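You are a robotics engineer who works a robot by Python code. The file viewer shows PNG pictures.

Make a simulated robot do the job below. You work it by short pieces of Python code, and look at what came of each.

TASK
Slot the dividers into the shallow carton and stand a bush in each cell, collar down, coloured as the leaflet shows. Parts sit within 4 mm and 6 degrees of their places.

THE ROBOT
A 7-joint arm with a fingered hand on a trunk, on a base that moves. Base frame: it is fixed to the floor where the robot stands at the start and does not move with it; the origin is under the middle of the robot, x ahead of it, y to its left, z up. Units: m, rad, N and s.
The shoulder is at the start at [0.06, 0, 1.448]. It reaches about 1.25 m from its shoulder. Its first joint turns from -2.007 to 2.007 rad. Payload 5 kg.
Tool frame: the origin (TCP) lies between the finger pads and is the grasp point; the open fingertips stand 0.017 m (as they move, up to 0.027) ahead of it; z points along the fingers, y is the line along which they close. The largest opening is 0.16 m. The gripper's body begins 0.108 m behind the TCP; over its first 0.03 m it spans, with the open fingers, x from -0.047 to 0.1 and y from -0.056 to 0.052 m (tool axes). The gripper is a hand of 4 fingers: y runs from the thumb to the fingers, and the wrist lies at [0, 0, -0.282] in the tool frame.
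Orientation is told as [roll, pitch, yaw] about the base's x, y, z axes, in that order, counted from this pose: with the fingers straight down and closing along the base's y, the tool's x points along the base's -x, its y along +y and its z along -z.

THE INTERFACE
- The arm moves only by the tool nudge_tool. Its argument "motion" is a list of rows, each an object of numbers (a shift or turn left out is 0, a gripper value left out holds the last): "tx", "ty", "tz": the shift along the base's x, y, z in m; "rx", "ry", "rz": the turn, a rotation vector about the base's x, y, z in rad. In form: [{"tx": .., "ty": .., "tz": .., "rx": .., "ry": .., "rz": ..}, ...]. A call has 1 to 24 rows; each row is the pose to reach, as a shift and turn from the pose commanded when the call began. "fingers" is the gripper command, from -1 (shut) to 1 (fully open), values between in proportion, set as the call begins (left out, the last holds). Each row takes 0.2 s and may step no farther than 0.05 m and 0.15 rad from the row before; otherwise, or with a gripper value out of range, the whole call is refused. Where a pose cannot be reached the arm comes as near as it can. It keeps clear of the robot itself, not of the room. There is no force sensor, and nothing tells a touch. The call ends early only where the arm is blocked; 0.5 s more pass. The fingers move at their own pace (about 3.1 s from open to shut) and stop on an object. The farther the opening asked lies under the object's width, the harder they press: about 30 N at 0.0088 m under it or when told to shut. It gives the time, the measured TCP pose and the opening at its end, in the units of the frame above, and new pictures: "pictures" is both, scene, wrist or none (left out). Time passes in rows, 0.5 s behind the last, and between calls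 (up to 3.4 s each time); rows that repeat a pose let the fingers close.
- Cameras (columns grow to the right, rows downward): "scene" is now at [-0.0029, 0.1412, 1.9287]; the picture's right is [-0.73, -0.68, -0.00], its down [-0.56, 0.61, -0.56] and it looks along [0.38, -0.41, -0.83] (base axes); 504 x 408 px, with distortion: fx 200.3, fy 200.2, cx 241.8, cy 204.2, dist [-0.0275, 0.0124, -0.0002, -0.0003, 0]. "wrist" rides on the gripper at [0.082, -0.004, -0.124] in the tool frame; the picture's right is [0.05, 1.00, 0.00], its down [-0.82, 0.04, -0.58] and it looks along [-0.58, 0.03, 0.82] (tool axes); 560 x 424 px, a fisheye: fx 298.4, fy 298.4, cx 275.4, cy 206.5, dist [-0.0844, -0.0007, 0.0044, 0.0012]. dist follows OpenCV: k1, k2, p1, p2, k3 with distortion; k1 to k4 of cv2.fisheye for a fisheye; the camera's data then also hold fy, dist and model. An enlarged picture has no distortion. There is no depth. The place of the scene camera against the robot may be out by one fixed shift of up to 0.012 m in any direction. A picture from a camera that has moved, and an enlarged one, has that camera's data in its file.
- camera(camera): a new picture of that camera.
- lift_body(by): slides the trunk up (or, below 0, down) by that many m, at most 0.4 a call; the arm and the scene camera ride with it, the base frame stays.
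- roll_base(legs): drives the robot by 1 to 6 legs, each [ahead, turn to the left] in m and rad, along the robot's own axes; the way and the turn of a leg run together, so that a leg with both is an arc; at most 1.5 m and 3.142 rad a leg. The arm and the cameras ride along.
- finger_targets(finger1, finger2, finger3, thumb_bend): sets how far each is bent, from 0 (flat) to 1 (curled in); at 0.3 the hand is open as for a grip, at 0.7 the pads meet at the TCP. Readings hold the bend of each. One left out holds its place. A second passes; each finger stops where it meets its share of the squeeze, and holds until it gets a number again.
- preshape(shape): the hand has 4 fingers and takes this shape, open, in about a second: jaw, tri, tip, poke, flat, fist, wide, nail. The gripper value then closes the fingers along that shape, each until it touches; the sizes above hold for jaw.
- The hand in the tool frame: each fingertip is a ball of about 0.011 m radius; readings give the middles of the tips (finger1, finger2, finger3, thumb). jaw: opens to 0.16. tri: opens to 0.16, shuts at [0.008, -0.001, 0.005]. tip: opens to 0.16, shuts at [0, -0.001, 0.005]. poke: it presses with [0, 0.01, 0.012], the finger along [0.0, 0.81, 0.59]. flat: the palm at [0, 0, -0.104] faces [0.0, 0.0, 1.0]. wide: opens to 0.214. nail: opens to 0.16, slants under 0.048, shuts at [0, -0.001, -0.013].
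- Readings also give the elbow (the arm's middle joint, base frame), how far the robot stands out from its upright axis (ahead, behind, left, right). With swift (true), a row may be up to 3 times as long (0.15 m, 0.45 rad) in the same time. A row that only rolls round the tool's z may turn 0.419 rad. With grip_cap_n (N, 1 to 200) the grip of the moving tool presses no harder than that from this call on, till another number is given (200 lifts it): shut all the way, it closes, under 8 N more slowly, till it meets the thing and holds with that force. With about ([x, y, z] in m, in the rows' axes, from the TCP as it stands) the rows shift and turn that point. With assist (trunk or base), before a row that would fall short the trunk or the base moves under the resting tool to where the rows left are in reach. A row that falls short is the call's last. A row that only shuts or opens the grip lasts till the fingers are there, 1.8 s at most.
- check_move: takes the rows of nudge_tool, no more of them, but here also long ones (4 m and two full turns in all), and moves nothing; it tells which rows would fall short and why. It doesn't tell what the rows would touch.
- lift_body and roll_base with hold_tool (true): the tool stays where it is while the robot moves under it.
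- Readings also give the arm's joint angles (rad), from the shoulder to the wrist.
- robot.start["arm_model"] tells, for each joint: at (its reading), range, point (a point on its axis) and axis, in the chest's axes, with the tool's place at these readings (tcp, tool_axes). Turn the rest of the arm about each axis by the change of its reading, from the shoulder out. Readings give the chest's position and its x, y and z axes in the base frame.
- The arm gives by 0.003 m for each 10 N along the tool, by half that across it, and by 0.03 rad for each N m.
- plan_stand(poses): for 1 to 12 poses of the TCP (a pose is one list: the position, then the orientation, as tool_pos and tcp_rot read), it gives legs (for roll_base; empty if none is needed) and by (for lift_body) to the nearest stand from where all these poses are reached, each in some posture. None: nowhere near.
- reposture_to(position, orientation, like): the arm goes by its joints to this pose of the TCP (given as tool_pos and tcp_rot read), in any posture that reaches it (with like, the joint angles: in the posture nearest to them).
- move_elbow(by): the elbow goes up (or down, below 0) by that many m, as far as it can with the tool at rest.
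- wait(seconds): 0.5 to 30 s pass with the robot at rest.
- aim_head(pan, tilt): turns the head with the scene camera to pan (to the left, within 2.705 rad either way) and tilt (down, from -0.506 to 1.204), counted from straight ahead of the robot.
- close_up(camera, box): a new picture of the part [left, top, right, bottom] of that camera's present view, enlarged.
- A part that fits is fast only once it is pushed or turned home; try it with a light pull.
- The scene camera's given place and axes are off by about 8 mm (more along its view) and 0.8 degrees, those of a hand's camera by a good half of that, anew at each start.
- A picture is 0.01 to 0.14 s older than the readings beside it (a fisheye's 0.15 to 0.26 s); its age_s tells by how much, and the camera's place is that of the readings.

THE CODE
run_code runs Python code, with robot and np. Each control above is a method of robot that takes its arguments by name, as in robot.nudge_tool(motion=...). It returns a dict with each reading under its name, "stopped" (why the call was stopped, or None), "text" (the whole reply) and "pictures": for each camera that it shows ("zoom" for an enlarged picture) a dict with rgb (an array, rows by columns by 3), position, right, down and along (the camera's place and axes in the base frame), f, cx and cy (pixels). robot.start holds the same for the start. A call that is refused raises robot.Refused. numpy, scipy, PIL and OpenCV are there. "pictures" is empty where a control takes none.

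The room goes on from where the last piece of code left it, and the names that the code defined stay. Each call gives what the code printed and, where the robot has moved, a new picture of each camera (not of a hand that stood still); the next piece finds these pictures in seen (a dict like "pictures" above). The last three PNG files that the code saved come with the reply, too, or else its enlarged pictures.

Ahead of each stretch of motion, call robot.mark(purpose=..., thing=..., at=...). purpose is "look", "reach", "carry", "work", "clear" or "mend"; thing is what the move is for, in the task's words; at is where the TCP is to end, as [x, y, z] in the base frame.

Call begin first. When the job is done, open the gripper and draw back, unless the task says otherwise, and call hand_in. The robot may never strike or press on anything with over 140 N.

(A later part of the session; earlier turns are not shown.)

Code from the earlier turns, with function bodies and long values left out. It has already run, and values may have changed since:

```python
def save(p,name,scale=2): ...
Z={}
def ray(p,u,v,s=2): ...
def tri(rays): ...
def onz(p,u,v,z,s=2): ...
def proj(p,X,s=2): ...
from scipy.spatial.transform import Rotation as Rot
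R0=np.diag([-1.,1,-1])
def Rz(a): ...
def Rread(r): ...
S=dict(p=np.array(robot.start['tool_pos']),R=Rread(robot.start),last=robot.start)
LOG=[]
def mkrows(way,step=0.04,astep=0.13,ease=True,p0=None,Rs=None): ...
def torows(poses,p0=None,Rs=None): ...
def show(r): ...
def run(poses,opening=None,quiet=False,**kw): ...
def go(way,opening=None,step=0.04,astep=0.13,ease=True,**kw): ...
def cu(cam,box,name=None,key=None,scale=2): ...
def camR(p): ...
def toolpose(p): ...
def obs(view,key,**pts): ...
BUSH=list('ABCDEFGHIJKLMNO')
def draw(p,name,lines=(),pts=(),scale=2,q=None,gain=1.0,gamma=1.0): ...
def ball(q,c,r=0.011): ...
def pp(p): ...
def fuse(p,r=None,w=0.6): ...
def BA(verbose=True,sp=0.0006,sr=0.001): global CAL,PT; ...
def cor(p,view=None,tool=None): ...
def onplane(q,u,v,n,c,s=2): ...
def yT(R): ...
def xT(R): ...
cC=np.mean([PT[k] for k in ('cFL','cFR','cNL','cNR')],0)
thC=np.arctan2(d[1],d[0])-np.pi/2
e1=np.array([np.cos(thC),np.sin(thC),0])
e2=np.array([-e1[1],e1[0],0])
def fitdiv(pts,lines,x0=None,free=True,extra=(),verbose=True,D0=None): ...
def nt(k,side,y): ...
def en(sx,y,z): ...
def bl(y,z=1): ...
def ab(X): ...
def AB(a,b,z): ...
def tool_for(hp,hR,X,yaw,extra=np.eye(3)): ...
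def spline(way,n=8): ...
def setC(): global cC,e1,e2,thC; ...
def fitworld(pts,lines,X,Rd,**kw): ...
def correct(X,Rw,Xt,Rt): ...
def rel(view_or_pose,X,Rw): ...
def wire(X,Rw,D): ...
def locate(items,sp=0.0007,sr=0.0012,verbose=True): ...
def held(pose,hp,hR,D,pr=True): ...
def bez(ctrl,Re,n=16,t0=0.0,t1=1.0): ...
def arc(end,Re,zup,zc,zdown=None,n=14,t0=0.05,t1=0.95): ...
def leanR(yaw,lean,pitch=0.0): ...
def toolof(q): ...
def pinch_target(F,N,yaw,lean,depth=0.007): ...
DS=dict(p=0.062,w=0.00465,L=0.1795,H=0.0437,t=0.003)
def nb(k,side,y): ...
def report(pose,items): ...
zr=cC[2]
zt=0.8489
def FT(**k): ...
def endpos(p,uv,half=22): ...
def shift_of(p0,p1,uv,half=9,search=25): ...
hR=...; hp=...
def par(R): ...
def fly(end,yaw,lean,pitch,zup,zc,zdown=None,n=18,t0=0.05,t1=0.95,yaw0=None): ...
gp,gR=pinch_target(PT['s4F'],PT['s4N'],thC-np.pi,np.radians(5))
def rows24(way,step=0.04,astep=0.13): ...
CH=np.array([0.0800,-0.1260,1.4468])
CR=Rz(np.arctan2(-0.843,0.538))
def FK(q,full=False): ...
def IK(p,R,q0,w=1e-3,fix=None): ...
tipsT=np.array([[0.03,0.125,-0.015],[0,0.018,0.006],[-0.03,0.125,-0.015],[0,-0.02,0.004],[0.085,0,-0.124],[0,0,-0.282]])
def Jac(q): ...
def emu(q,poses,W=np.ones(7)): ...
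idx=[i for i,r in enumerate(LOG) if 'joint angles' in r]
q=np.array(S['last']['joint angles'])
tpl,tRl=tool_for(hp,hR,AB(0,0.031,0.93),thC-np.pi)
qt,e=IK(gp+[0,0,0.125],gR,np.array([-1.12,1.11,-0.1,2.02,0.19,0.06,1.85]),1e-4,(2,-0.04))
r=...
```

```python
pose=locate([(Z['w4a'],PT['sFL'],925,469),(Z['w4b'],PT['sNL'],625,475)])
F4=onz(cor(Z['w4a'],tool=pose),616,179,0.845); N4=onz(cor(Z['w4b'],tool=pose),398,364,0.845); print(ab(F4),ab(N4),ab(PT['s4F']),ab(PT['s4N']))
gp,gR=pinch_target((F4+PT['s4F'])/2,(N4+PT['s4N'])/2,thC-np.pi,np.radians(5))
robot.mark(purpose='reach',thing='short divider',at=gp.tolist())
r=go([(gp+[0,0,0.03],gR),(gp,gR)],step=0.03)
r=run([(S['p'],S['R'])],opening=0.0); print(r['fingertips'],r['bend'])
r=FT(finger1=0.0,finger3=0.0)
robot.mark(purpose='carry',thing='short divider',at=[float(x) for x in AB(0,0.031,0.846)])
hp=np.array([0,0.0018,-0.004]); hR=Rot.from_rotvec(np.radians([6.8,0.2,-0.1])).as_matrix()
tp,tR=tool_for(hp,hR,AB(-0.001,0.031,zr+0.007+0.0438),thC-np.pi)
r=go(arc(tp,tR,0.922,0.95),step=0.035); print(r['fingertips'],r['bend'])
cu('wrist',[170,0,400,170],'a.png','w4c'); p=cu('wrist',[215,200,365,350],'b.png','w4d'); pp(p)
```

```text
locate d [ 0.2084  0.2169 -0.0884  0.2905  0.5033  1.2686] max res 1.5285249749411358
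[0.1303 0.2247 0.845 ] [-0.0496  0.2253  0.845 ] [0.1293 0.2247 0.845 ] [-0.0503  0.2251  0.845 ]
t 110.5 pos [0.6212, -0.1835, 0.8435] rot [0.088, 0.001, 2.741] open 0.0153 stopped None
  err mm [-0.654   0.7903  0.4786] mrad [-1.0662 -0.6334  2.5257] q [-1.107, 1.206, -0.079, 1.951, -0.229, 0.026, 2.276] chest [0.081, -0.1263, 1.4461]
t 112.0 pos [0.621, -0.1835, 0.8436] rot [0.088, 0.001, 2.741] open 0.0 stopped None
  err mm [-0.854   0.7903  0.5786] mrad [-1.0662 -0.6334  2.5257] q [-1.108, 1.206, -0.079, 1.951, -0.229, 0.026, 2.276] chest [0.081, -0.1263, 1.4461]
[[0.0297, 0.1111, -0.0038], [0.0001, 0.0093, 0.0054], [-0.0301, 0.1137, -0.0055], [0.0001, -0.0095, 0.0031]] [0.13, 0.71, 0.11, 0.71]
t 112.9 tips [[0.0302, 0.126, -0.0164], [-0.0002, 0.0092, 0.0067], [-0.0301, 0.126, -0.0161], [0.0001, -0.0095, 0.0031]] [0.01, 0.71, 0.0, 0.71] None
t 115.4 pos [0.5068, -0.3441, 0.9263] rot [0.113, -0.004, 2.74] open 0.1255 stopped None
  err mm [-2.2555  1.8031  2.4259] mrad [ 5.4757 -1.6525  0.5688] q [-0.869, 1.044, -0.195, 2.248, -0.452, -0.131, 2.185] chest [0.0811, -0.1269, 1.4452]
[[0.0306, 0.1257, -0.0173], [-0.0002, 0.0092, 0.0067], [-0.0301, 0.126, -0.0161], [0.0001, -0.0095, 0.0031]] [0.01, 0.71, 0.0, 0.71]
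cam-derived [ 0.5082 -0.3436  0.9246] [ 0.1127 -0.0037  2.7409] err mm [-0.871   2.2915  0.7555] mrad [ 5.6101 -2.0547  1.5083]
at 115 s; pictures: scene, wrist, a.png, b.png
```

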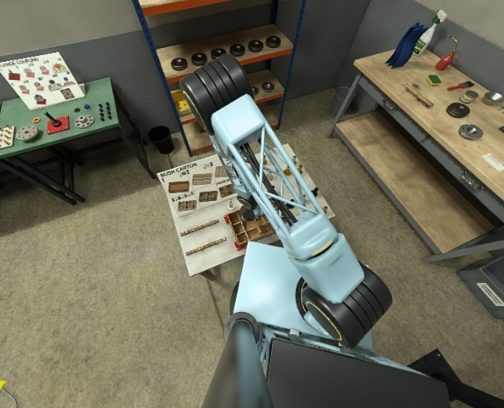

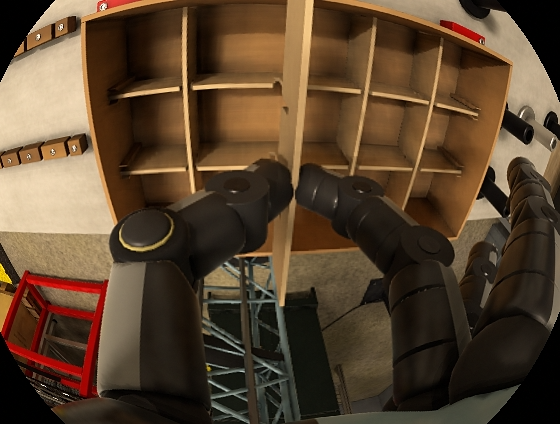

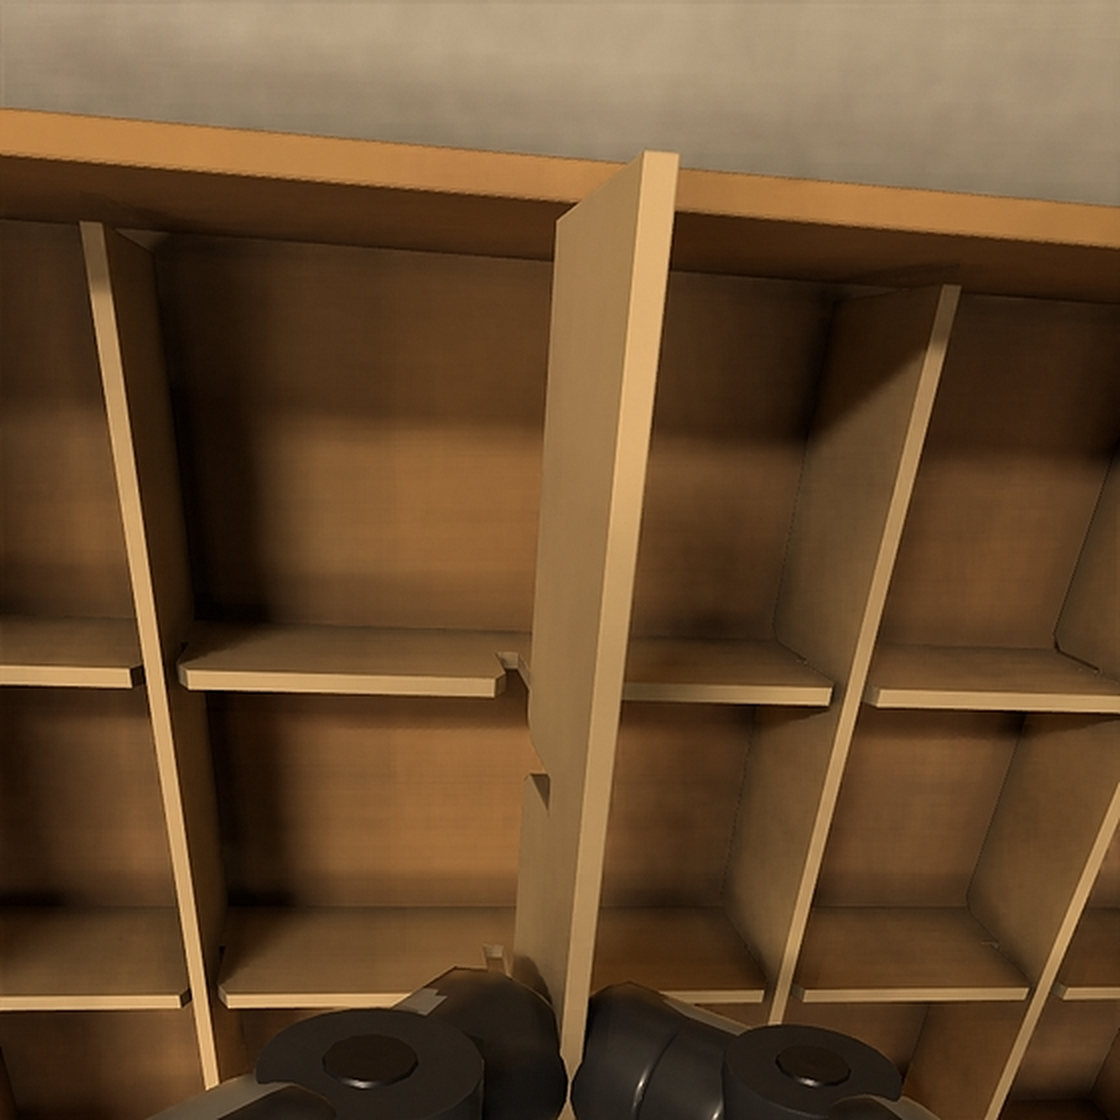

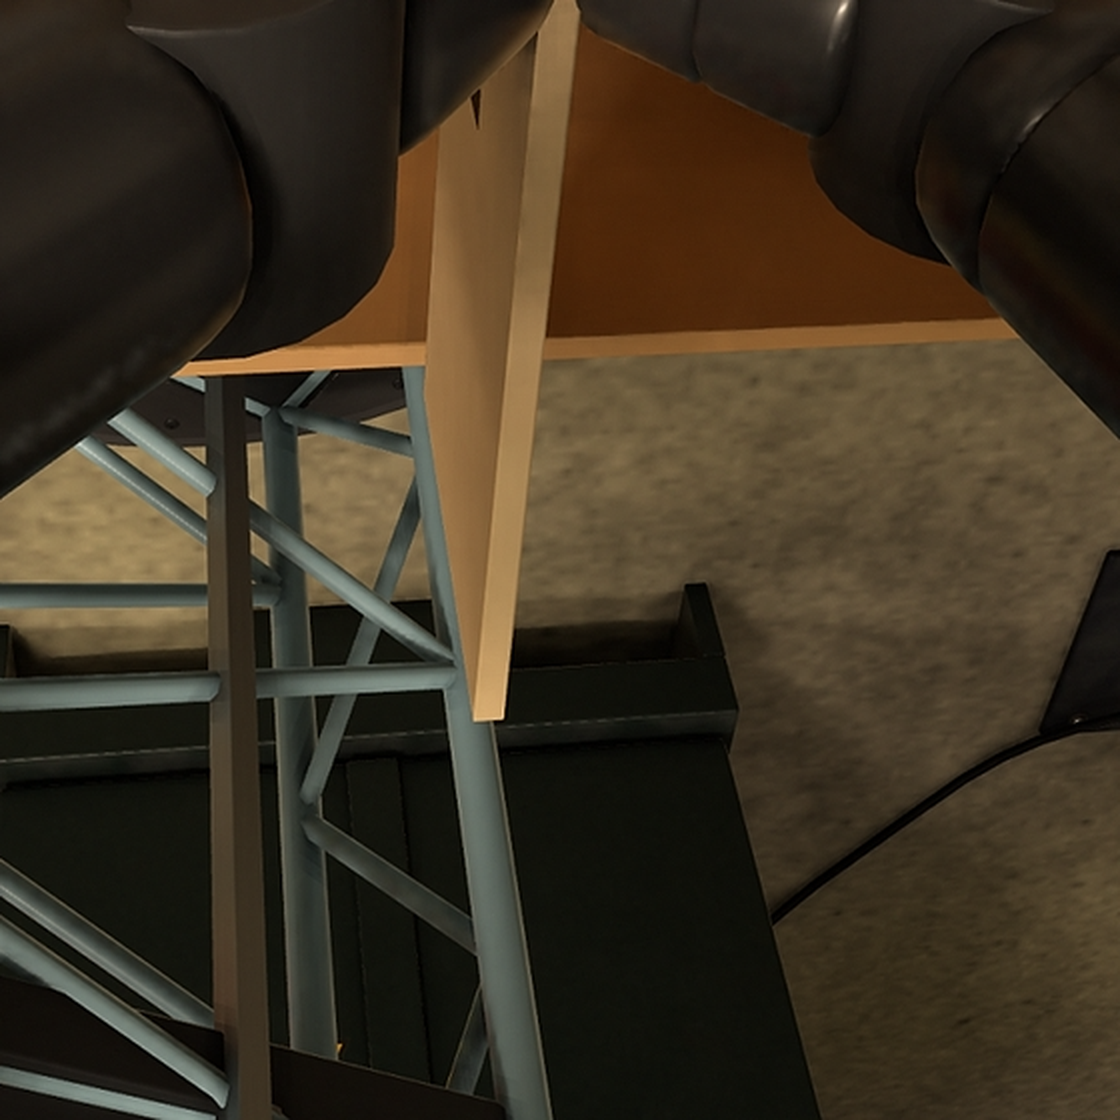

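```python
qa=cor(Z['w4c'],tool='T'); qb=cor(Z['w4d'],tool='T')
hp,hR,D=fitdiv([(qa,en(1,-1,0),643,151),(qa,en(1,1,0),679,153),(qa,en(1,-1,1),557,222),(qb,en(-1,-1,0),473,720),(qb,en(-1,1,0),504,719),(qb,en(-1,-1,1),424,388),(qa,nb(.5,-1,-1),525,779)],[(qa,bl(-1),533,630)],D0=DS,free=False)
pose=fuse(Z['w4c']); X,Rw=held(pose,hp,hR,D)
report(pose,[('far inner','w4c',500,196,zr),('far outer','w4c',500,152,zr),('near inner','w4d',380,344,zr),('near outer','w4d',380,366,zr),('far notch L','w4c',496,688,zt),('far notch s3','w4c',131,678,zt),('far notch s3','w4c',186,681,zt),('far s2','w4c',830,696,zt),('far s2','w4c',877,698,zt),('near s3','w4c',181,1001,zt),('near s3','w4c',226,1000,zt),('near s2','w4c',762,996,zt),('near s2','w4c',803,995,zt)])
```

```text
pos mm [ 0.4959  2.3132 -3.4381] rot deg [ 6.6173  0.2429 -0.093 ] sd [0.1627 0.0838 0.3692] [0.1694 0.261  0.0566] 
dims {'p': np.float64(0.062), 'w': np.float64(0.00465), 'L': np.float64(0.17999), 'H': np.float64(0.04382), 't': np.float64(0.003)} rms 0.6406024349310369 max 2.1259876262008466
end 1 top [0.0871 0.0317 0.9293] bottom [0.0872 0.0318 0.8855]
end -1 top [-0.0928  0.0315  0.9293] bottom [-0.0928  0.0316  0.8855]
far inner [0.0896 0.039  0.8773]
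far outer [0.0934 0.0392 0.8773]
near inner [-0.0931  0.0376  0.8773]
near outer [-0.0968  0.0375  0.8773]
far notch L [0.0283 0.0337 0.8489]
far notch s3 [0.0285 0.096  0.8489]
far notch s3 [0.0282 0.0869 0.8489]
far s2 [ 0.0283 -0.0281  0.8489]
far s2 [ 0.0281 -0.0372  0.8489]
near s3 [-0.0334  0.096   0.8489]
near s3 [-0.0333  0.087   0.8489]
near s2 [-0.0339 -0.0278  0.8489]
near s2 [-0.0338 -0.0371  0.8489]
at 115 s; pictures: none, as the robot has not moved
```

```python
r=go([(S['p']+0.0007*e1-0.0022*e2-[0,0,0.006],S['R'])],step=0.01)
cu('wrist',[170,0,400,170],'a.png','w4e'); p=cu('wrist',[215,200,365,350],None,'w4f'); pp(p)
```

```text
t 116.1 pos [0.5105, -0.3463, 0.9198] rot [0.115, -0.004, 2.74] open 0.1255 stopped None
  err mm [1.657  1.902  1.9259] mrad [ 3.635  -0.8702  0.5762] q [-0.867, 1.058, -0.195, 2.234, -0.452, -0.133, 2.185] chest [0.0791, -0.1263, 1.4472]
cam-derived [ 0.5097 -0.3459  0.918 ] [ 0.1145 -0.0057  2.742 ] err mm [0.8084 2.3018 0.1563] mrad [4.7971 0.5274 2.5704]
at 116 s; pictures: scene, wrist, a.png
```

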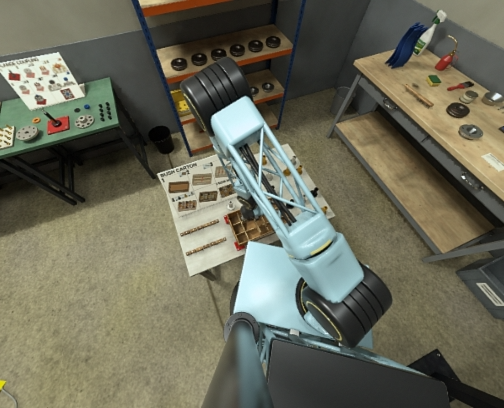

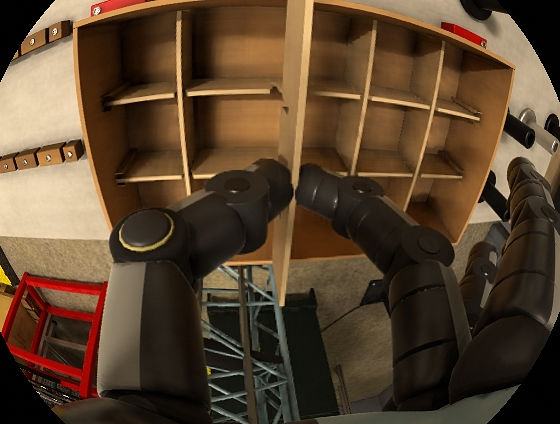

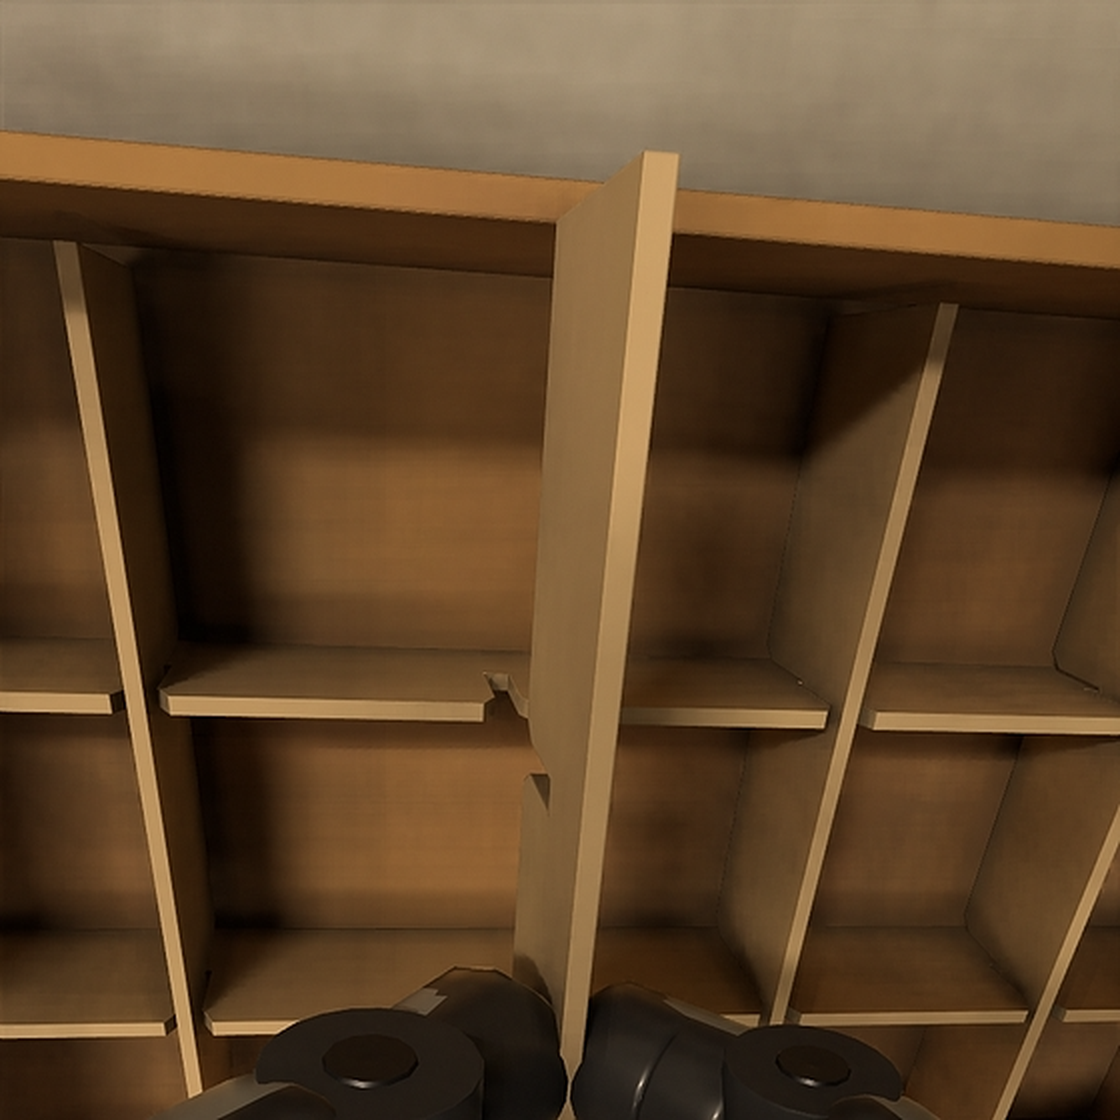

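```python
pose=fuse(Z['w4e']); X,Rw=held(pose,hp,hR,D)
q=cor(Z['w4e'],tool=pose); nb_=np.mean([ab(onz(q,483,712,zt))[1]-0.00465,(ab(onz(q,824,718,zt))[1]+ab(onz(q,874,720,zt))[1])/2+0.062]); print(nb_,ab(X),ab(onz(q,500,218,zr)))
b0=S['p']-0.0014*e1+(nb_-ab(X)[1])*e2*0.5
r=run([(b0,S['R']),(b0-[0,0,0.004],S['R']),(b0-[0,0,0.009],S['R'])])
cu('wrist',[170,0,400,170],'a.png','w4h')
p=cu('wrist',[215,200,365,350],'b.png','w4g'); sh=shift_of(Z['w4f'],p,(488,720)); print(sh)
if abs(sh[1])<6 and sh[2]>0.6:
    r=go([(S['p']-[0,0,ab(X)[2]-0.009-0.849],S['R'])],step=0.011)
    cu('wrist',[170,0,400,170],'a.png','w4i'); p=cu('wrist',[215,200,365,350],'b.png','w4j'); print(shift_of(Z['w4f'],p,(488,720)))
cu('scene',[214,180,298,250],'c.png','s4y')
```

```text
end 1 top [0.0906 0.0307 0.9227] bottom [0.0906 0.0308 0.8789]
end -1 top [-0.0894  0.0305  0.9228] bottom [-0.0894  0.0305  0.879 ]
0.031005190329766605 [0.0006 0.0306 0.9228] [0.0904 0.0387 0.8773]
t 117.1 pos [0.5074, -0.3473, 0.9099] rot [0.115, -0.005, 2.74] open 0.1255 stopped None
  err mm [-0.2283  0.1799  1.0259] mrad [4.0262 0.0501 0.5744] q [-0.869, 1.082, -0.199, 2.224, -0.443, -0.147, 2.18] chest [0.0792, -0.1263, 1.4472]
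(np.int64(0), np.int64(0), 0.977390706539154)
t 118.9 pos [0.5071, -0.3487, 0.8468] rot [0.115, -0.004, 2.74] open 0.1252 stopped None
  err mm [-0.5283 -1.2201  2.6961] mrad [ 3.635  -0.8702  0.5762] q [-0.878, 1.223, -0.199, 2.136, -0.393, -0.199, 2.161] chest [0.0788, -0.1262, 1.4473]
(np.int64(0), np.int64(-4), 0.7672027945518494)
at 119 s; pictures: scene, wrist, a.png, b.png, c.png
```

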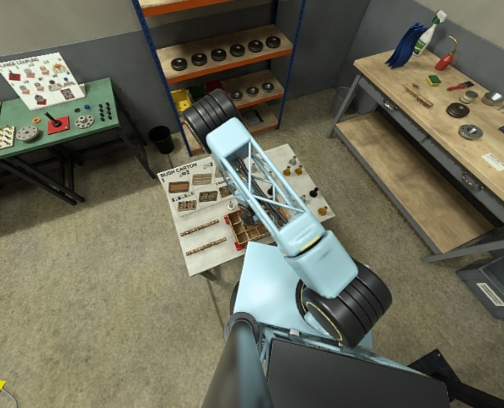

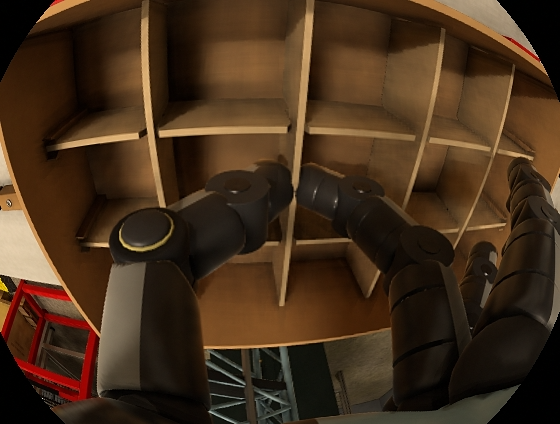

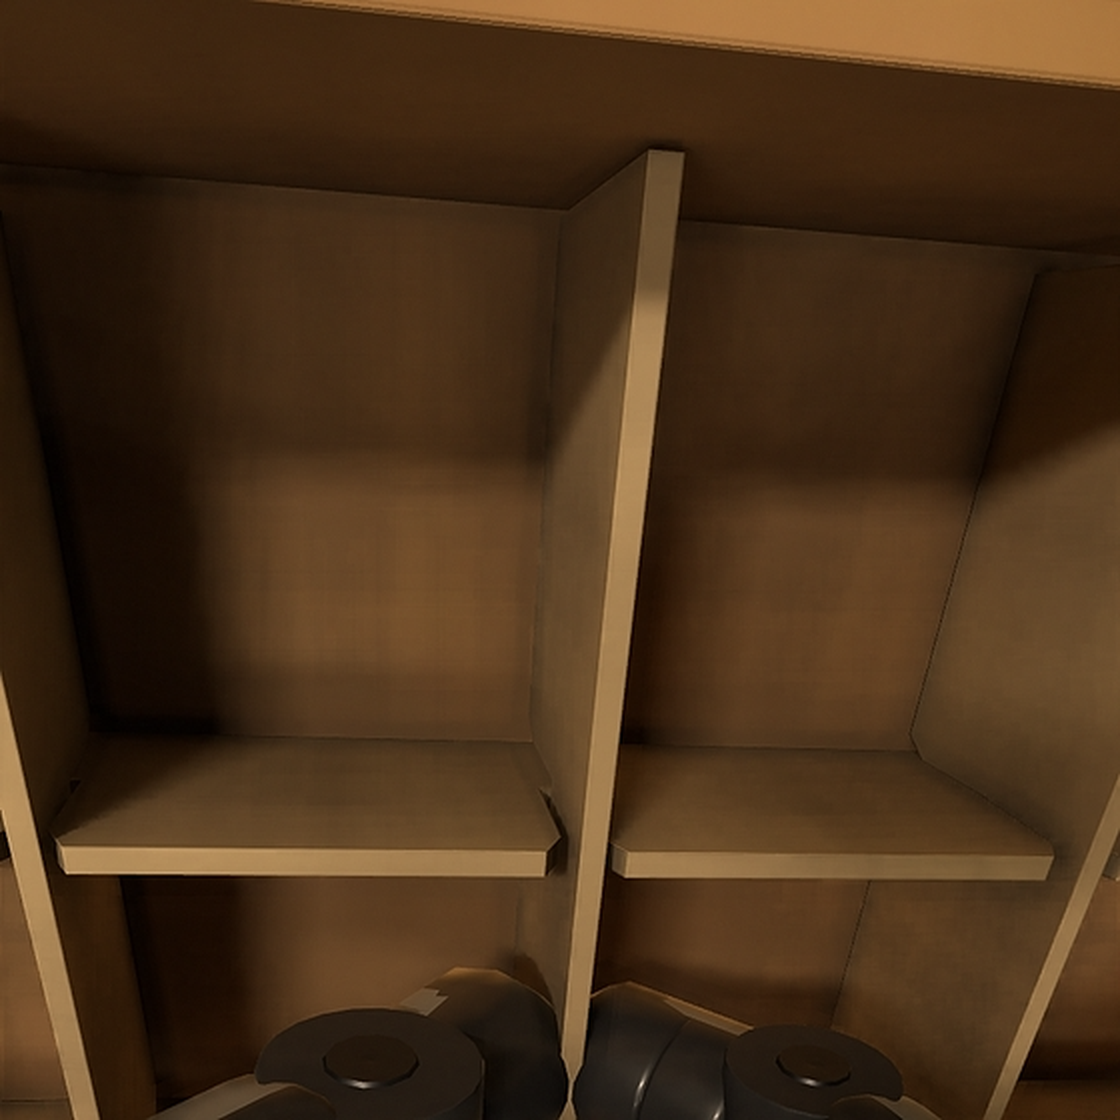

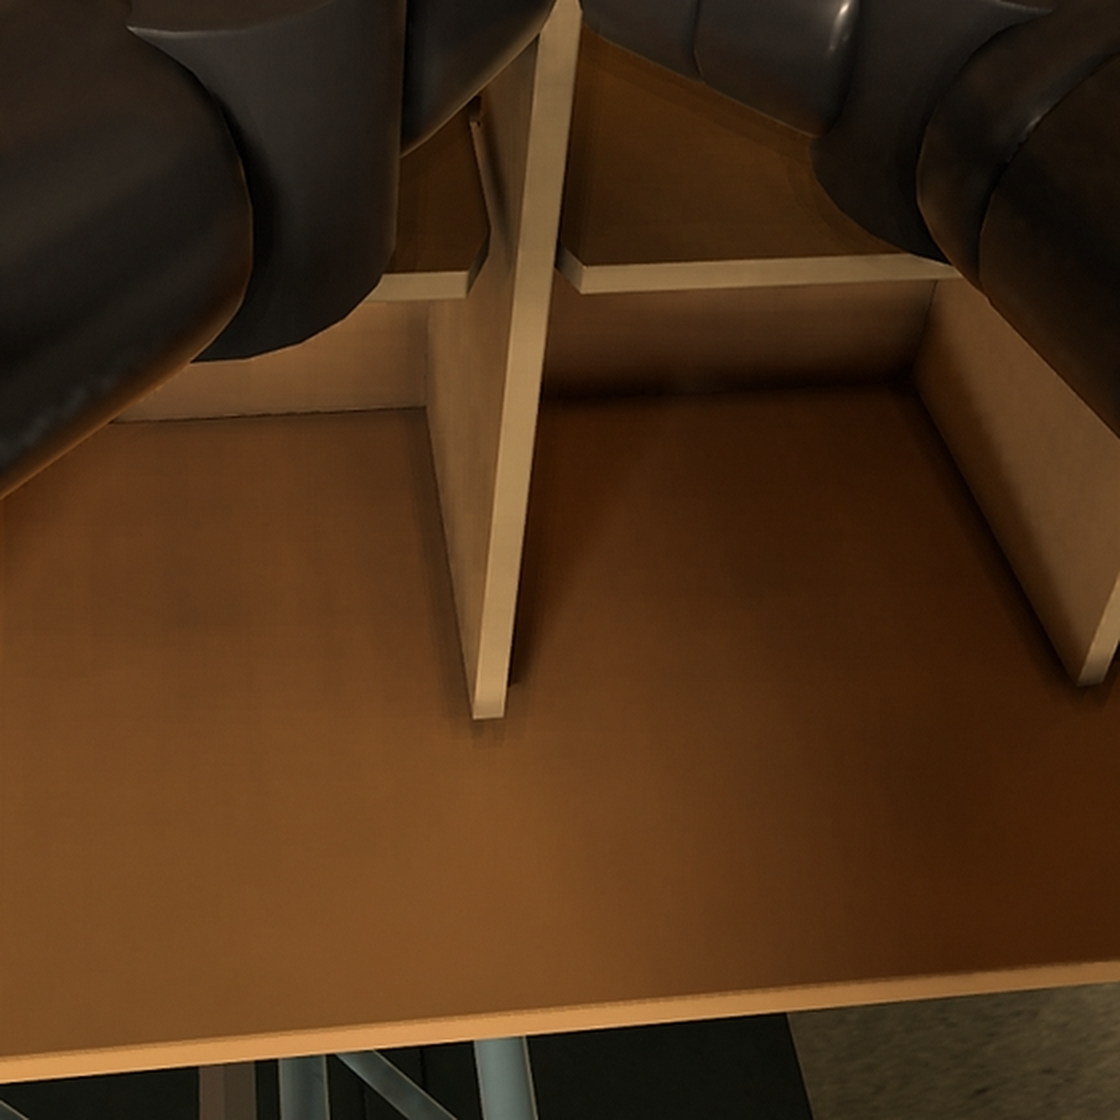

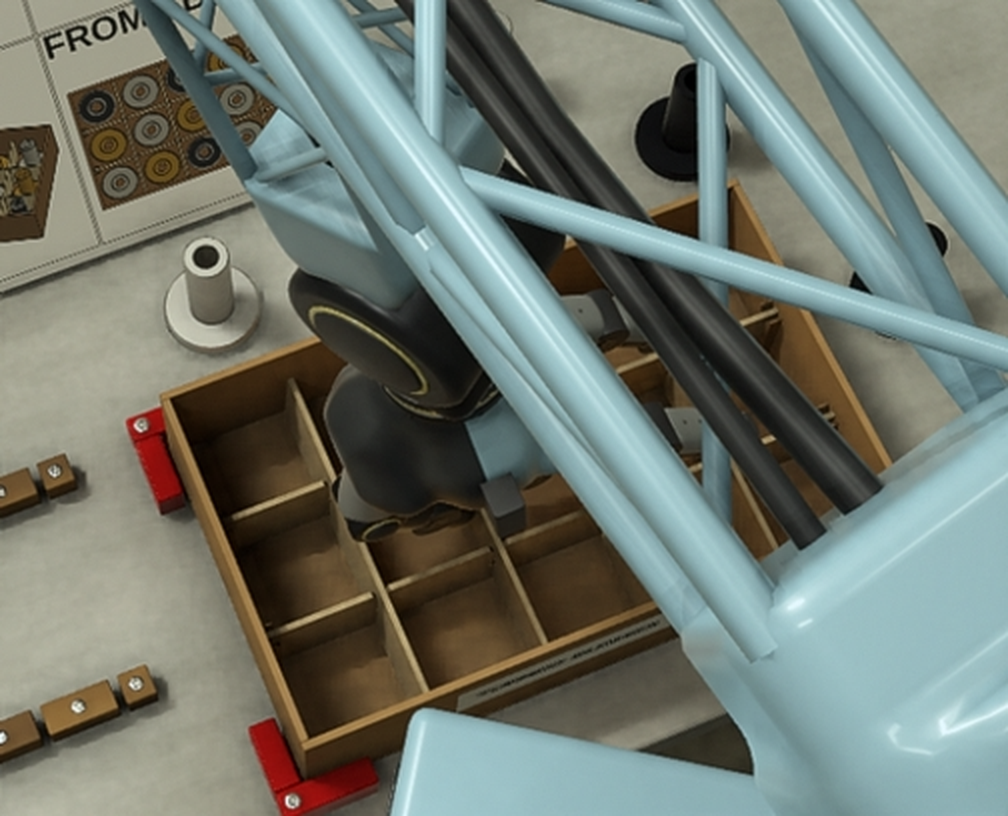

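```python
RS=0.0113; ZT=0.8012; HB=0.066; ZF=0.8052; DEP=0.006
def handpts(gap,spare=0.0):
    yf=0.009+(gap-0.003)/2; yt=0.012+(gap-0.003)/2
    segs=[((0,yf,0.006),(0,0.028+0.8*(yf-0.009),-0.0145),0.010),((0,0.028+0.8*(yf-0.009),-0.0145),(0,0.048+0.55*(yf-0.009),-0.049),0.013),((0,0.048+0.55*(yf-0.009),-0.049),(0,0.037,-0.107),0.014),
    ((0,-yt,0.004),(0,-0.025-0.85*(yt-0.012),-0.021),0.0118),((0,-0.025-0.85*(yt-0.012),-0.021),(0,-0.049-0.7*(yt-0.012),-0.052),0.0165),((0,-0.049-0.7*(yt-0.012),-0.052),(0,-0.04,-0.11),0.017)]
    for sx in (1,-1):
        segs.append(((0.03*sx,0.126-0.11*spare,-0.0165+0.09*spare),(0.03*sx,0.037,-0.107),0.012))
        for sy in (1,-1): segs.append(((0.03*sx,0.037*sy,-0.122),(0.03*sx,0.03*sy,-0.19),0.023))
    segs+=[((0.085,0,-0.132),(0.04,0,-0.18),0.024),((-0.06,0,-0.125),(-0.06,0,-0.155),0.016),((0,0,-0.2),(0,0,-0.282),0.055)]
    P=[];Rr=[]
    for a,b,r_ in segs:
        for t in np.linspace(0,1,9): P.append(np.array(a)*(1-t)+np.array(b)*t); Rr.append(r_)
    return np.array(P),np.array(Rr)
def boxd(P,c,h):
    d=np.abs(P-c)-h; return np.linalg.norm(np.maximum(d,0),axis=1)+np.minimum(d.max(1),0)
def toab(P): return np.stack([(P-cC)@e1,(P-cC)@e2,P[:,2]],1)
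C0=np.array([-0.001,-0.0007])
def clear(p,R,gap,others,spare=0.0,detail=False):
    P,Rr=handpts(gap,spare); W=toab(p+P@(R@R0).T); out={}
    Wc=W-[C0[0],C0[1],0]
    out['wall']=min((boxd(Wc,np.array(c),np.array(h))-Rr).min() for c,h in [((0.0935,0,0.84),(0.002,0.1575,0.0373)),((-0.0935,0,0.84),(0.002,0.1575,0.0373)),((0,0.1555,0.84),(0.095,0.002,0.0373)),((0,-0.1555,0.84),(0.095,0.002,0.0373))])
    out['div']=(boxd(Wc,np.array([0,0,0.825]),np.array([0.09,0.153,0.024]))-Rr).min()
    u=np.array([0.5,0,0.866]); n=np.array([0.866,0,-0.5]); L=W-[0.21,0.006,0.803]
    out['leaf']=(boxd(np.stack([L@u,L[:,1],L@n],1),np.array([0.155,0.21,0]),np.array([0.157,0.21,0.004]))-Rr).min()
    out['gus']=(boxd(W,np.array([0.35,0.23,0.85]),np.array([0.05,0.2,0.06]))-Rr).min()
    if len(others):
        O=np.array(others); dr=np.linalg.norm(W[:,None,:2]-O[None,:,:2],axis=2)-RS; dz=W[:,None,2]-O[None,:,2]
        out['bush']=(np.hypot(np.maximum(dr,0),np.maximum(dz,0))+np.minimum(np.maximum(dr,dz),0)-Rr[:,None]).min()
    return out if detail else min(out.values())
PINCH=np.array([0,-0.0005,0.005]); LEAN=np.radians(3.5)
def bR(rho,psi): return leanR(thC+np.radians(rho),LEAN*np.cos(np.radians(psi)),np.radians(psi))
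def bpose(top,rho,psi):
    R=bR(rho,psi); return top-[0,0,DEP]-R@R0@PINCH,R
print('pitch +30 moves wrist toward',ab(cC+bR(0,30)@R0@np.array([0,0,-1.]))[:2],'camera side',ab(cC+bR(0,0)@R0@np.array([1.,0,0]))[:2])
CELL={(i,j):np.array([C0[0]+0.062*i,C0[1]+0.062*j]) for i in(-1,0,1) for j in range(-2,3)}
COL={}
for i,row in ((1,'KSKGS'),(0,'GSGSG'),(-1,'SGKSK')):
    for j,c_ in zip((2,1,0,-1,-2),row): COL[(i,j)]=c_
BC=dict(zip('ACHIO','G'*5))|dict(zip('BDEGJL','S'*6))|dict(zip('FKMN','K'*4))
for cell,rhos in [((1,2),(-135,45)),((-1,-2),(-135,45)),((1,-2),(-45,-225)),((-1,2),(-45,-225))]:
    oth=[np.r_[v,ZF+HB] for k,v in CELL.items() if k!=cell]
    for rho in rhos:
        res=[]
        for psi in (-40,-30,-20,0,20,30,40):
            res.append([round(1000*clear(*bpose(AB(*CELL[cell],ZF+HB+h),rho,psi),0.028,oth),1) for h in (0.001,0.006)])
        print(cell,rho,res)
for cell,rho in [((1,0),-180),((0,1),-180),((-1,-1),-180),((0,2),-90),((0,-2),-90)]:
    oth=[np.r_[v,ZF+HB] for k,v in CELL.items() if k!=cell]
    print(cell,rho,{k:round(v*1000,1) for k,v in clear(*bpose(AB(*CELL[cell],ZF+HB),rho,0),0.032,oth,detail=True).items()})
```

```text
pitch +30 moves wrist toward [ 0.5    -0.0458] camera side [-1. -0.]
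(1, 2) -135 [[np.float64(-11.6), np.float64(-8.2)], [np.float64(-9.8), np.float64(-6.5)], [np.float64(-7.8), np.float64(-4.9)], [np.float64(-4.0), np.float64(-2.3)], [np.float64(-1.4), np.float64(0.1)], [np.float64(-0.4), np.float64(1.1)], [np.float64(-3.1), np.float64(1.2)]]
(1, 2) 45 [[np.float64(-3.1), np.float64(1.2)], [np.float64(-0.4), np.float64(1.1)], [np.float64(-1.4), np.float64(0.1)], [np.float64(-4.0), np.float64(-2.3)], [np.float64(-7.8), np.float64(-4.9)], [np.float64(-9.8), np.float64(-6.5)], [np.float64(-11.6), np.float64(-8.2)]]
(-1, -2) -135 [[np.float64(-3.1), np.float64(1.2)], [np.float64(-0.4), np.float64(1.1)], [np.float64(-1.4), np.float64(0.1)], [np.float64(-4.0), np.float64(-2.3)], [np.float64(-7.8), np.float64(-4.9)], [np.float64(-9.8), np.float64(-6.5)], [np.float64(-11.6), np.float64(-8.2)]]
(-1, -2) 45 [[np.float64(-11.6), np.float64(-8.2)], [np.float64(-9.8), np.float64(-6.5)], [np.float64(-7.8), np.float64(-4.9)], [np.float64(-4.0), np.float64(-2.3)], [np.float64(-1.4), np.float64(0.1)], [np.float64(-0.4), np.float64(1.1)], [np.float64(-3.1), np.float64(1.2)]]
(1, -2) -45 [[np.float64(-3.1), np.float64(1.2)], [np.float64(-0.4), np.float64(1.1)], [np.float64(-1.4), np.float64(0.1)], [np.float64(-4.0), np.float64(-2.3)], [np.float64(-7.8), np.float64(-4.9)], [np.float64(-9.8), np.float64(-6.5)], [np.float64(-11.6), np.float64(-8.2)]]
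(1, -2) -225 [[np.float64(-11.6), np.float64(-8.2)], [np.float64(-9.8), np.float64(-6.5)], [np.float64(-7.8), np.float64(-4.9)], [np.float64(-4.0), np.float64(-2.3)], [np.float64(-1.4), np.float64(0.1)], [np.float64(-0.4), np.float64(1.1)], [np.float64(-3.1), np.float64(1.2)]]
(-1, 2) -45 [[np.float64(-11.6), np.float64(-8.2)], [np.float64(-9.8), np.float64(-6.5)], [np.float64(-7.8), np.float64(-4.9)], [np.float64(-4.0), np.float64(-2.3)], [np.float64(-1.4), np.float64(0.1)], [np.float64(-0.4), np.float64(1.1)], [np.float64(-3.1), np.float64(1.2)]]
(-1, 2) -225 [[np.float64(-3.1), np.float64(1.2)], [np.float64(-0.4), np.float64(1.1)], [np.float64(-1.4), np.float64(0.1)], [np.float64(-4.0), np.float64(-2.3)], [np.float64(-7.8), np.float64(-4.9)], [np.float64(-9.8), np.float64(-6.5)], [np.float64(-11.6), np.float64(-8.2)]]
(1, 0) -180 {'wall': np.float64(5.1), 'div': np.float64(3.8), 'leaf': np.float64(126.9), 'gus': np.float64(156.8), 'bush': np.float64(5.1)}
(0, 1) -180 {'wall': np.float64(32.3), 'div': np.float64(3.8), 'leaf': np.float64(180.6), 'gus': np.float64(210.8), 'bush': np.float64(5.1)}
(-1, -1) -180 {'wall': np.float64(15.2), 'div': np.float64(3.8), 'leaf': np.float64(241.4), 'gus': np.float64(280.9), 'bush': np.float64(5.1)}
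(0, 2) -90 {'wall': np.float64(15.2), 'div': np.float64(3.8), 'leaf': np.float64(104.2), 'gus': np.float64(164.0), 'bush': np.float64(5.1)}
(0, -2) -90 {'wall': np.float64(15.2), 'div': np.float64(3.8), 'leaf': np.float64(141.8), 'gus': np.float64(203.7), 'bush': np.float64(5.1)}
at 119 s; pictures: none, as the robot has not moved
```

```python
CORN={}
for cell,rho0 in [((1,2),-135),((-1,-2),45),((1,-2),-225),((-1,2),-45)]:
    oth=[np.r_[v,ZF+HB] for k,v in CELL.items() if k!=cell]; best=[]
    for dr in range(-16,17,4):
        for psi in (25,30,35):
            c_=CELL[cell]-0.0008*np.sign(cell)
            best.append((round(1000*float(clear(*bpose(AB(*c_,ZF+HB+0.002),rho0+dr,psi),0.029,oth)),1),rho0+dr,psi))
    best.sort(reverse=True); print(cell,best[:4]); CORN[cell]=best[0][1:]
JOBS=[('J',(1,1),-180,-180,0),('E',(0,1),-180,-180,0),('F',(1,0),-180,-180,0),('D',(1,-2),None,None,None),('H',(1,-1),-180,-180,0),('B',(0,-1),-180,-180,0),('C',(0,0),-160,-160,0),('M',(1,2),None,None,None),('A',(0,2),-90,-90,30),('I',(0,-2),-90,-90,0),('G',(-1,2),None,None,None),('O',(-1,1),0,0,0),('K',(-1,0),0,0,0),('L',(-1,-1),0,0,0),('N',(-1,-2),None,None,None)]
JOBS=[(b,c_,CORN[c_][0],CORN[c_][0],CORN[c_][1]) if r1 is None else (b,c_,r1,r2,ps) for b,c_,r1,r2,ps in JOBS]
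assert all(BC[j[0]]==COL[j[1]] for j in JOBS) and len({j[1] for j in JOBS})==15
def simulate(JOBS,done=()):
    keep=dict(S); q=np.array(S['last']['joint angles']); table={k:ab(PT[k]) for k in BUSH if k not in [d[0] for d in done]}; placed=[np.r_[CELL[d[1]],ZF+HB] for d in done]
    for b,cell,r1,r2,ps in JOBS:
        top=PT[b]; del table[b]; oth=list(table.values())+placed; line='%s %s %d %d %d'%(b,cell,r1,r2,ps)
        for k,(tgt,rho) in enumerate(((top,r1),(AB(*CELL[cell],ZF+HB+0.001),r2))):
            p,R=bpose(tgt,rho,ps); d=clear(p,R,0.040 if k==0 else 0.029,oth,0.0,True); d.pop('div'); d2=clear(p,R,0.0226,oth,0.13,True); d2.pop('div')
            yaw=thC+np.radians(rho); rows=mkrows(fly(p,yaw,LEAN*np.cos(np.radians(ps)),np.radians(ps),0.955,0.975,0.955),0.02,0.06,False); Q=emu(q,rows); q=Q[-1]
            S['p'],S['R'],S['yaw']=p,R,yaw; kk=min(d,key=d.get); k2=min(d2,key=d2.get)
            line+=' | %s %.0f (%s %.0f) q3 %.1f q4 %.1f q5 %.1f q6 %.1f q7max %.1f'%(kk,d[kk]*1000,k2,d2[k2]*1000,q[2],Q[:,3].min(),q[4],q[5],Q[np.abs(Q[:,6]).argmax(),6])
        placed.append(np.r_[CELL[cell],ZF+HB]); print(line)
    S.update(keep)
simulate(JOBS)
```

```text
(1, 2) [(0.7, -135, 35), (0.6, -135, 30), (0.1, -135, 25), (-1.0, -131, 25)]
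(-1, -2) [(0.7, 45, 35), (0.6, 45, 30), (0.1, 45, 25), (-1.0, 49, 25)]
(1, -2) [(0.7, -225, 35), (0.6, -225, 30), (0.1, -225, 25), (-1.0, -221, 25)]
(-1, 2) [(0.7, -45, 35), (0.6, -45, 30), (0.1, -45, 25), (-1.0, -41, 25)]
J (1, 1) -180 -180 0 | wall 27 (wall 25) q3 0.0 q4 1.8 q5 -0.4 q6 0.2 q7max 2.2 | wall 6 (wall -6) q3 -0.1 q4 1.8 q5 -0.4 q6 -0.0 q7max 2.1
E (0, 1) -180 -180 0 | bush 11 (bush -1) q3 0.1 q4 1.6 q5 -0.5 q6 0.3 q7max 2.1 | wall 34 (wall 36) q3 -0.1 q4 1.6 q5 -0.4 q6 -0.2 q7max 2.2
F (1, 0) -180 -180 0 | wall 47 (wall 47) q3 0.1 q4 1.7 q5 -0.6 q6 0.2 q7max 2.2 | wall 6 (wall -6) q3 -0.1 q4 1.8 q5 -0.5 q6 -0.1 q7max 2.1
D (1, -2) -225 -225 35 | bush 56 (bush 45) q3 -0.5 q4 1.7 q5 0.1 q6 -0.3 q7max 2.5 | wall -0 (wall -7) q3 -0.5 q4 1.7 q5 0.2 q6 -0.6 q7max 2.5
H (1, -1) -180 -180 0 | bush 21 (bush 15) q3 0.5 q4 1.3 q5 -0.9 q6 0.7 q7max 2.5 | bush 7 (wall 5) q3 -0.2 q4 1.3 q5 -1.2 q6 -0.1 q7max 2.7
B (0, -1) -180 -180 0 | bush 19 (bush 3) q3 0.5 q4 1.1 q5 -0.9 q6 0.8 q7max 2.7 | wall 22 (wall 5) q3 -0.4 q4 1.1 q5 -1.0 q6 -0.4 q7max 2.8
C (0, 0) -160 -160 0 | bush 52 (bush 46) q3 -0.7 q4 0.9 q5 -2.3 q6 -0.9 q7max 3.7 | bush 10 (bush 10) q3 0.3 q4 0.9 q5 -2.2 q6 0.4 q7max 3.7
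M (1, 2) -135 -135 35 | bush 22 (bush 12) q3 0.6 q4 1.9 q5 -3.2 q6 -0.1 q7max 3.2 | wall -0 (wall -7) q3 0.7 q4 2.0 q5 -3.1 q6 0.6 q7max 3.0
A (0, 2) -90 -90 30 | leaf 24 (leaf 24) q3 0.5 q4 1.0 q5 -3.1 q6 -0.8 q7max 3.0 | wall 7 (wall -5) q3 0.5 q4 1.1 q5 -3.1 q6 0.1 q7max 2.7
I (0, -2) -90 -90 0 | bush 18 (bush 5) q3 0.1 q4 1.2 q5 -3.3 q6 -0.5 q7max 2.7 | bush 8 (wall 5) q3 0.0 q4 1.3 q5 -3.2 q6 0.2 q7max 2.8
G (-1, 2) -45 -45 35 | bush 244 (bush 248) q3 30.5 q4 -79.3 q5 92.9 q6 -28.8 q7max -38.7 | wall -0 (wall -7) q3 -14.3 q4 -87.7 q5 92.2 q6 -54.6 q7max 37.1
O (-1, 1) 0 0 0 | bush 14 (bush 13) q3 -14.3 q4 -86.1 q5 92.1 q6 -54.9 q7max 25.2 | bush 8 (wall 5) q3 -14.6 q4 -86.1 q5 91.8 q6 -54.7 q7max 24.4
K (-1, 0) 0 0 0 | bush 22 (bush 5) q3 -14.1 q4 -86.4 q5 92.1 q6 -54.9 q7max 24.4 | wall 6 (wall -6) q3 -14.6 q4 -86.3 q5 91.8 q6 -54.7 q7max 24.3
L (-1, -1) 0 0 0 | wall 24 (wall 35) q3 -14.2 q4 -86.2 q5 92.0 q6 -54.9 q7max 24.3 | wall 6 (wall -6) q3 -14.6 q4 -86.1 q5 91.9 q6 -54.8 q7max 24.2
N (-1, -2) 45 45 35 | wall 2 (wall -4) q3 -14.5 q4 -86.1 q5 92.0 q6 -54.5 q7max 24.2 | wall -0 (wall -7) q3 -14.5 q4 -86.0 q5 92.1 q6 -54.4 q7max 23.7
at 119 s; pictures: none, as the robot has not moved
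```

```python
q_=cor(Z['s2c'],view='S2'); print('plate corner',[ab(onz(q_,392,645,z)) for z in (1.33,1.35)],ab(onz(q_,1008,770,1.34)),ab(onz(q_,342,816,1.34)),'shoulder',ab(CH+CR@np.array([0.06,0,0])))
for psi in (25,28,30):
    p,R=bpose(AB(*(CELL[(1,2)]-0.0008),ZF+HB+0.002),-135,psi); P,Rr=handpts(0.029); W=toab(p+P@(R@R0).T)-[C0[0],C0[1],0]
    d=np.min([boxd(W,np.array(c),np.array(h))-Rr for c,h in [((0.0935,0,0.84),(0.002,0.1575,0.0373)),((0,0.1555,0.84),(0.095,0.002,0.0373))]],0).reshape(-1,9).min(1); print(psi,np.round(d[:10]*1000,1))
JOBS=[('J',(1,1),-180,-180,0),('E',(0,1),-180,-180,0),('F',(1,0),-180,-180,0),('D',(1,-2),-225,-225,28),('H',(1,-1),-180,-180,0),('B',(0,-1),-180,-180,0),('C',(0,0),-160,-160,0),('K',(1,2),-135,-135,28),('A',(0,2),-90,-90,25),('I',(0,-2),-90,-90,0),('L',(-1,2),-45,-45,28),('G',(-1,-1),0,0,0),('O',(-1,1),0,0,0),('N',(-1,0),0,0,0),('M',(-1,-2),45,45,28)]
CH0=CH.copy(); last0=S['last']
for dz in (0.25,):
    CH=CH0-[0,0,dz]; q0=np.array(last0['joint angles']); p0=S['p']+[0,0,0.06]
    qq=q0.copy()
    for k in np.linspace(0,1,30):
        CH=CH0-[0,0,dz*k]; qq=emu(qq,[(p0,S['R'])])[-1]
    print(dz,np.round(qq,2)); S['last']=dict(last0,**{'joint angles':qq}); pk=S['p']; S['p']=p0
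    simulate(JOBS); S['p']=pk
CH=CH0; S['last']=last0
```

```text
plate corner [array([-0.2069,  0.1548,  1.33  ]), array([-0.2116,  0.1573,  1.35  ])] [-0.2916  0.0344  1.34  ] [-0.2421  0.1828  1.34  ] shoulder [-0.4324  0.0337  1.4468]
25 [ 1.4  0.5 28.8  0.9  0.1 21.6 52.8 99.7 93.9 10. ]
28 [ 1.7  0.6 27.9  1.3  0.4 20.6 51.7 99.2 93.3  8.2]
30 [ 1.9  0.6 27.3  1.5  0.6 20.  51.  98.8 92.8  7.1]
0.25 [-0.67  0.49  0.01  2.39 -0.42  0.3   2.05]
J (1, 1) -180 -180 0 | wall 27 (wall 25) q3 0.1 q4 2.0 q5 -0.3 q6 0.5 q7max 2.0 | wall 6 (wall -6) q3 0.1 q4 2.0 q5 -0.3 q6 0.3 q7max 2.0
E (0, 1) -180 -180 0 | bush 11 (bush -1) q3 0.1 q4 1.8 q5 -0.3 q6 0.6 q7max 2.0 | wall 34 (wall 36) q3 0.0 q4 1.8 q5 -0.4 q6 0.2 q7max 2.1
F (1, 0) -180 -180 0 | wall 47 (wall 47) q3 0.1 q4 1.9 q5 -0.3 q6 0.5 q7max 2.0 | wall 6 (wall -6) q3 0.1 q4 1.9 q5 -0.4 q6 0.3 q7max 1.9
D (1, -2) -225 -225 28 | bush 54 (bush 42) q3 -0.4 q4 1.9 q5 -0.3 q6 0.1 q7max 2.5 | wall -1 (wall -1) q3 -0.7 q4 1.9 q5 -0.2 q6 -0.3 q7max 2.6
H (1, -1) -180 -180 0 | bush 21 (bush 15) q3 0.3 q4 1.5 q5 -0.5 q6 0.8 q7max 2.6 | bush 7 (wall 5) q3 0.2 q4 1.5 q5 -0.6 q6 0.3 q7max 2.0
B (0, -1) -180 -180 0 | bush 19 (bush 3) q3 0.4 q4 1.3 q5 -0.5 q6 0.9 q7max 2.0 | wall 22 (wall 5) q3 0.2 q4 1.3 q5 -0.7 q6 0.2 q7max 2.0
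C (0, 0) -160 -160 0 | bush 52 (bush 46) q3 0.5 q4 1.1 q5 -0.6 q6 1.0 q7max 2.0 | bush 10 (bush 10) q3 0.2 q4 1.2 q5 -0.8 q6 0.2 q7max 2.0
K (1, 2) -135 -135 28 | bush 50 (bush 54) q3 1.0 q4 1.8 q5 -0.6 q6 0.6 q7max 1.9 | wall -1 (wall -1) q3 0.4 q4 1.8 q5 -0.2 q6 -0.3 q7max 1.0
A (0, 2) -90 -90 25 | leaf 11 (leaf 11) q3 1.0 q4 1.3 q5 -0.6 q6 0.9 q7max 1.0 | bush 8 (wall -5) q3 0.8 q4 1.3 q5 -0.7 q6 0.1 q7max 0.6
I (0, -2) -90 -90 0 | bush 18 (bush 5) q3 0.8 q4 1.4 q5 -0.9 q6 0.9 q7max 0.6 | bush 8 (wall 5) q3 0.6 q4 1.4 q5 -1.2 q6 0.4 q7max 0.8
L (-1, 2) -45 -45 28 | bush 44 (bush 46) q3 1.0 q4 1.6 q5 -0.8 q6 1.3 q7max -0.9 | wall -1 (wall -1) q3 1.0 q4 1.6 q5 -0.8 q6 0.7 q7max -0.9
G (-1, -1) 0 0 0 | wall 209 (wall 213) q3 1.1 q4 1.1 q5 -1.1 q6 1.3 q7max -1.6 | wall 6 (wall -6) q3 1.1 q4 1.1 q5 -1.5 q6 0.7 q7max -1.6
O (-1, 1) 0 0 0 | bush 14 (bush 13) q3 1.1 q4 2.1 q5 -1.3 q6 1.0 q7max -1.5 | bush 8 (wall 5) q3 1.0 q4 2.1 q5 -1.5 q6 0.6 q7max -1.5
N (-1, 0) 0 0 0 | wall 2 (wall -8) q3 1.1 q4 2.3 q5 -1.3 q6 0.8 q7max -1.2 | wall 6 (wall -6) q3 1.0 q4 2.3 q5 -1.5 q6 0.6 q7max -1.2
M (-1, -2) 45 45 28 | bush 3 (bush -4) q3 1.0 q4 2.0 q5 -1.3 q6 1.4 q7max -1.8 | wall -1 (wall -1) q3 1.0 q4 2.0 q5 -1.3 q6 1.3 q7max -1.8
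at 119 s; pictures: none, as the robot has not moved
```

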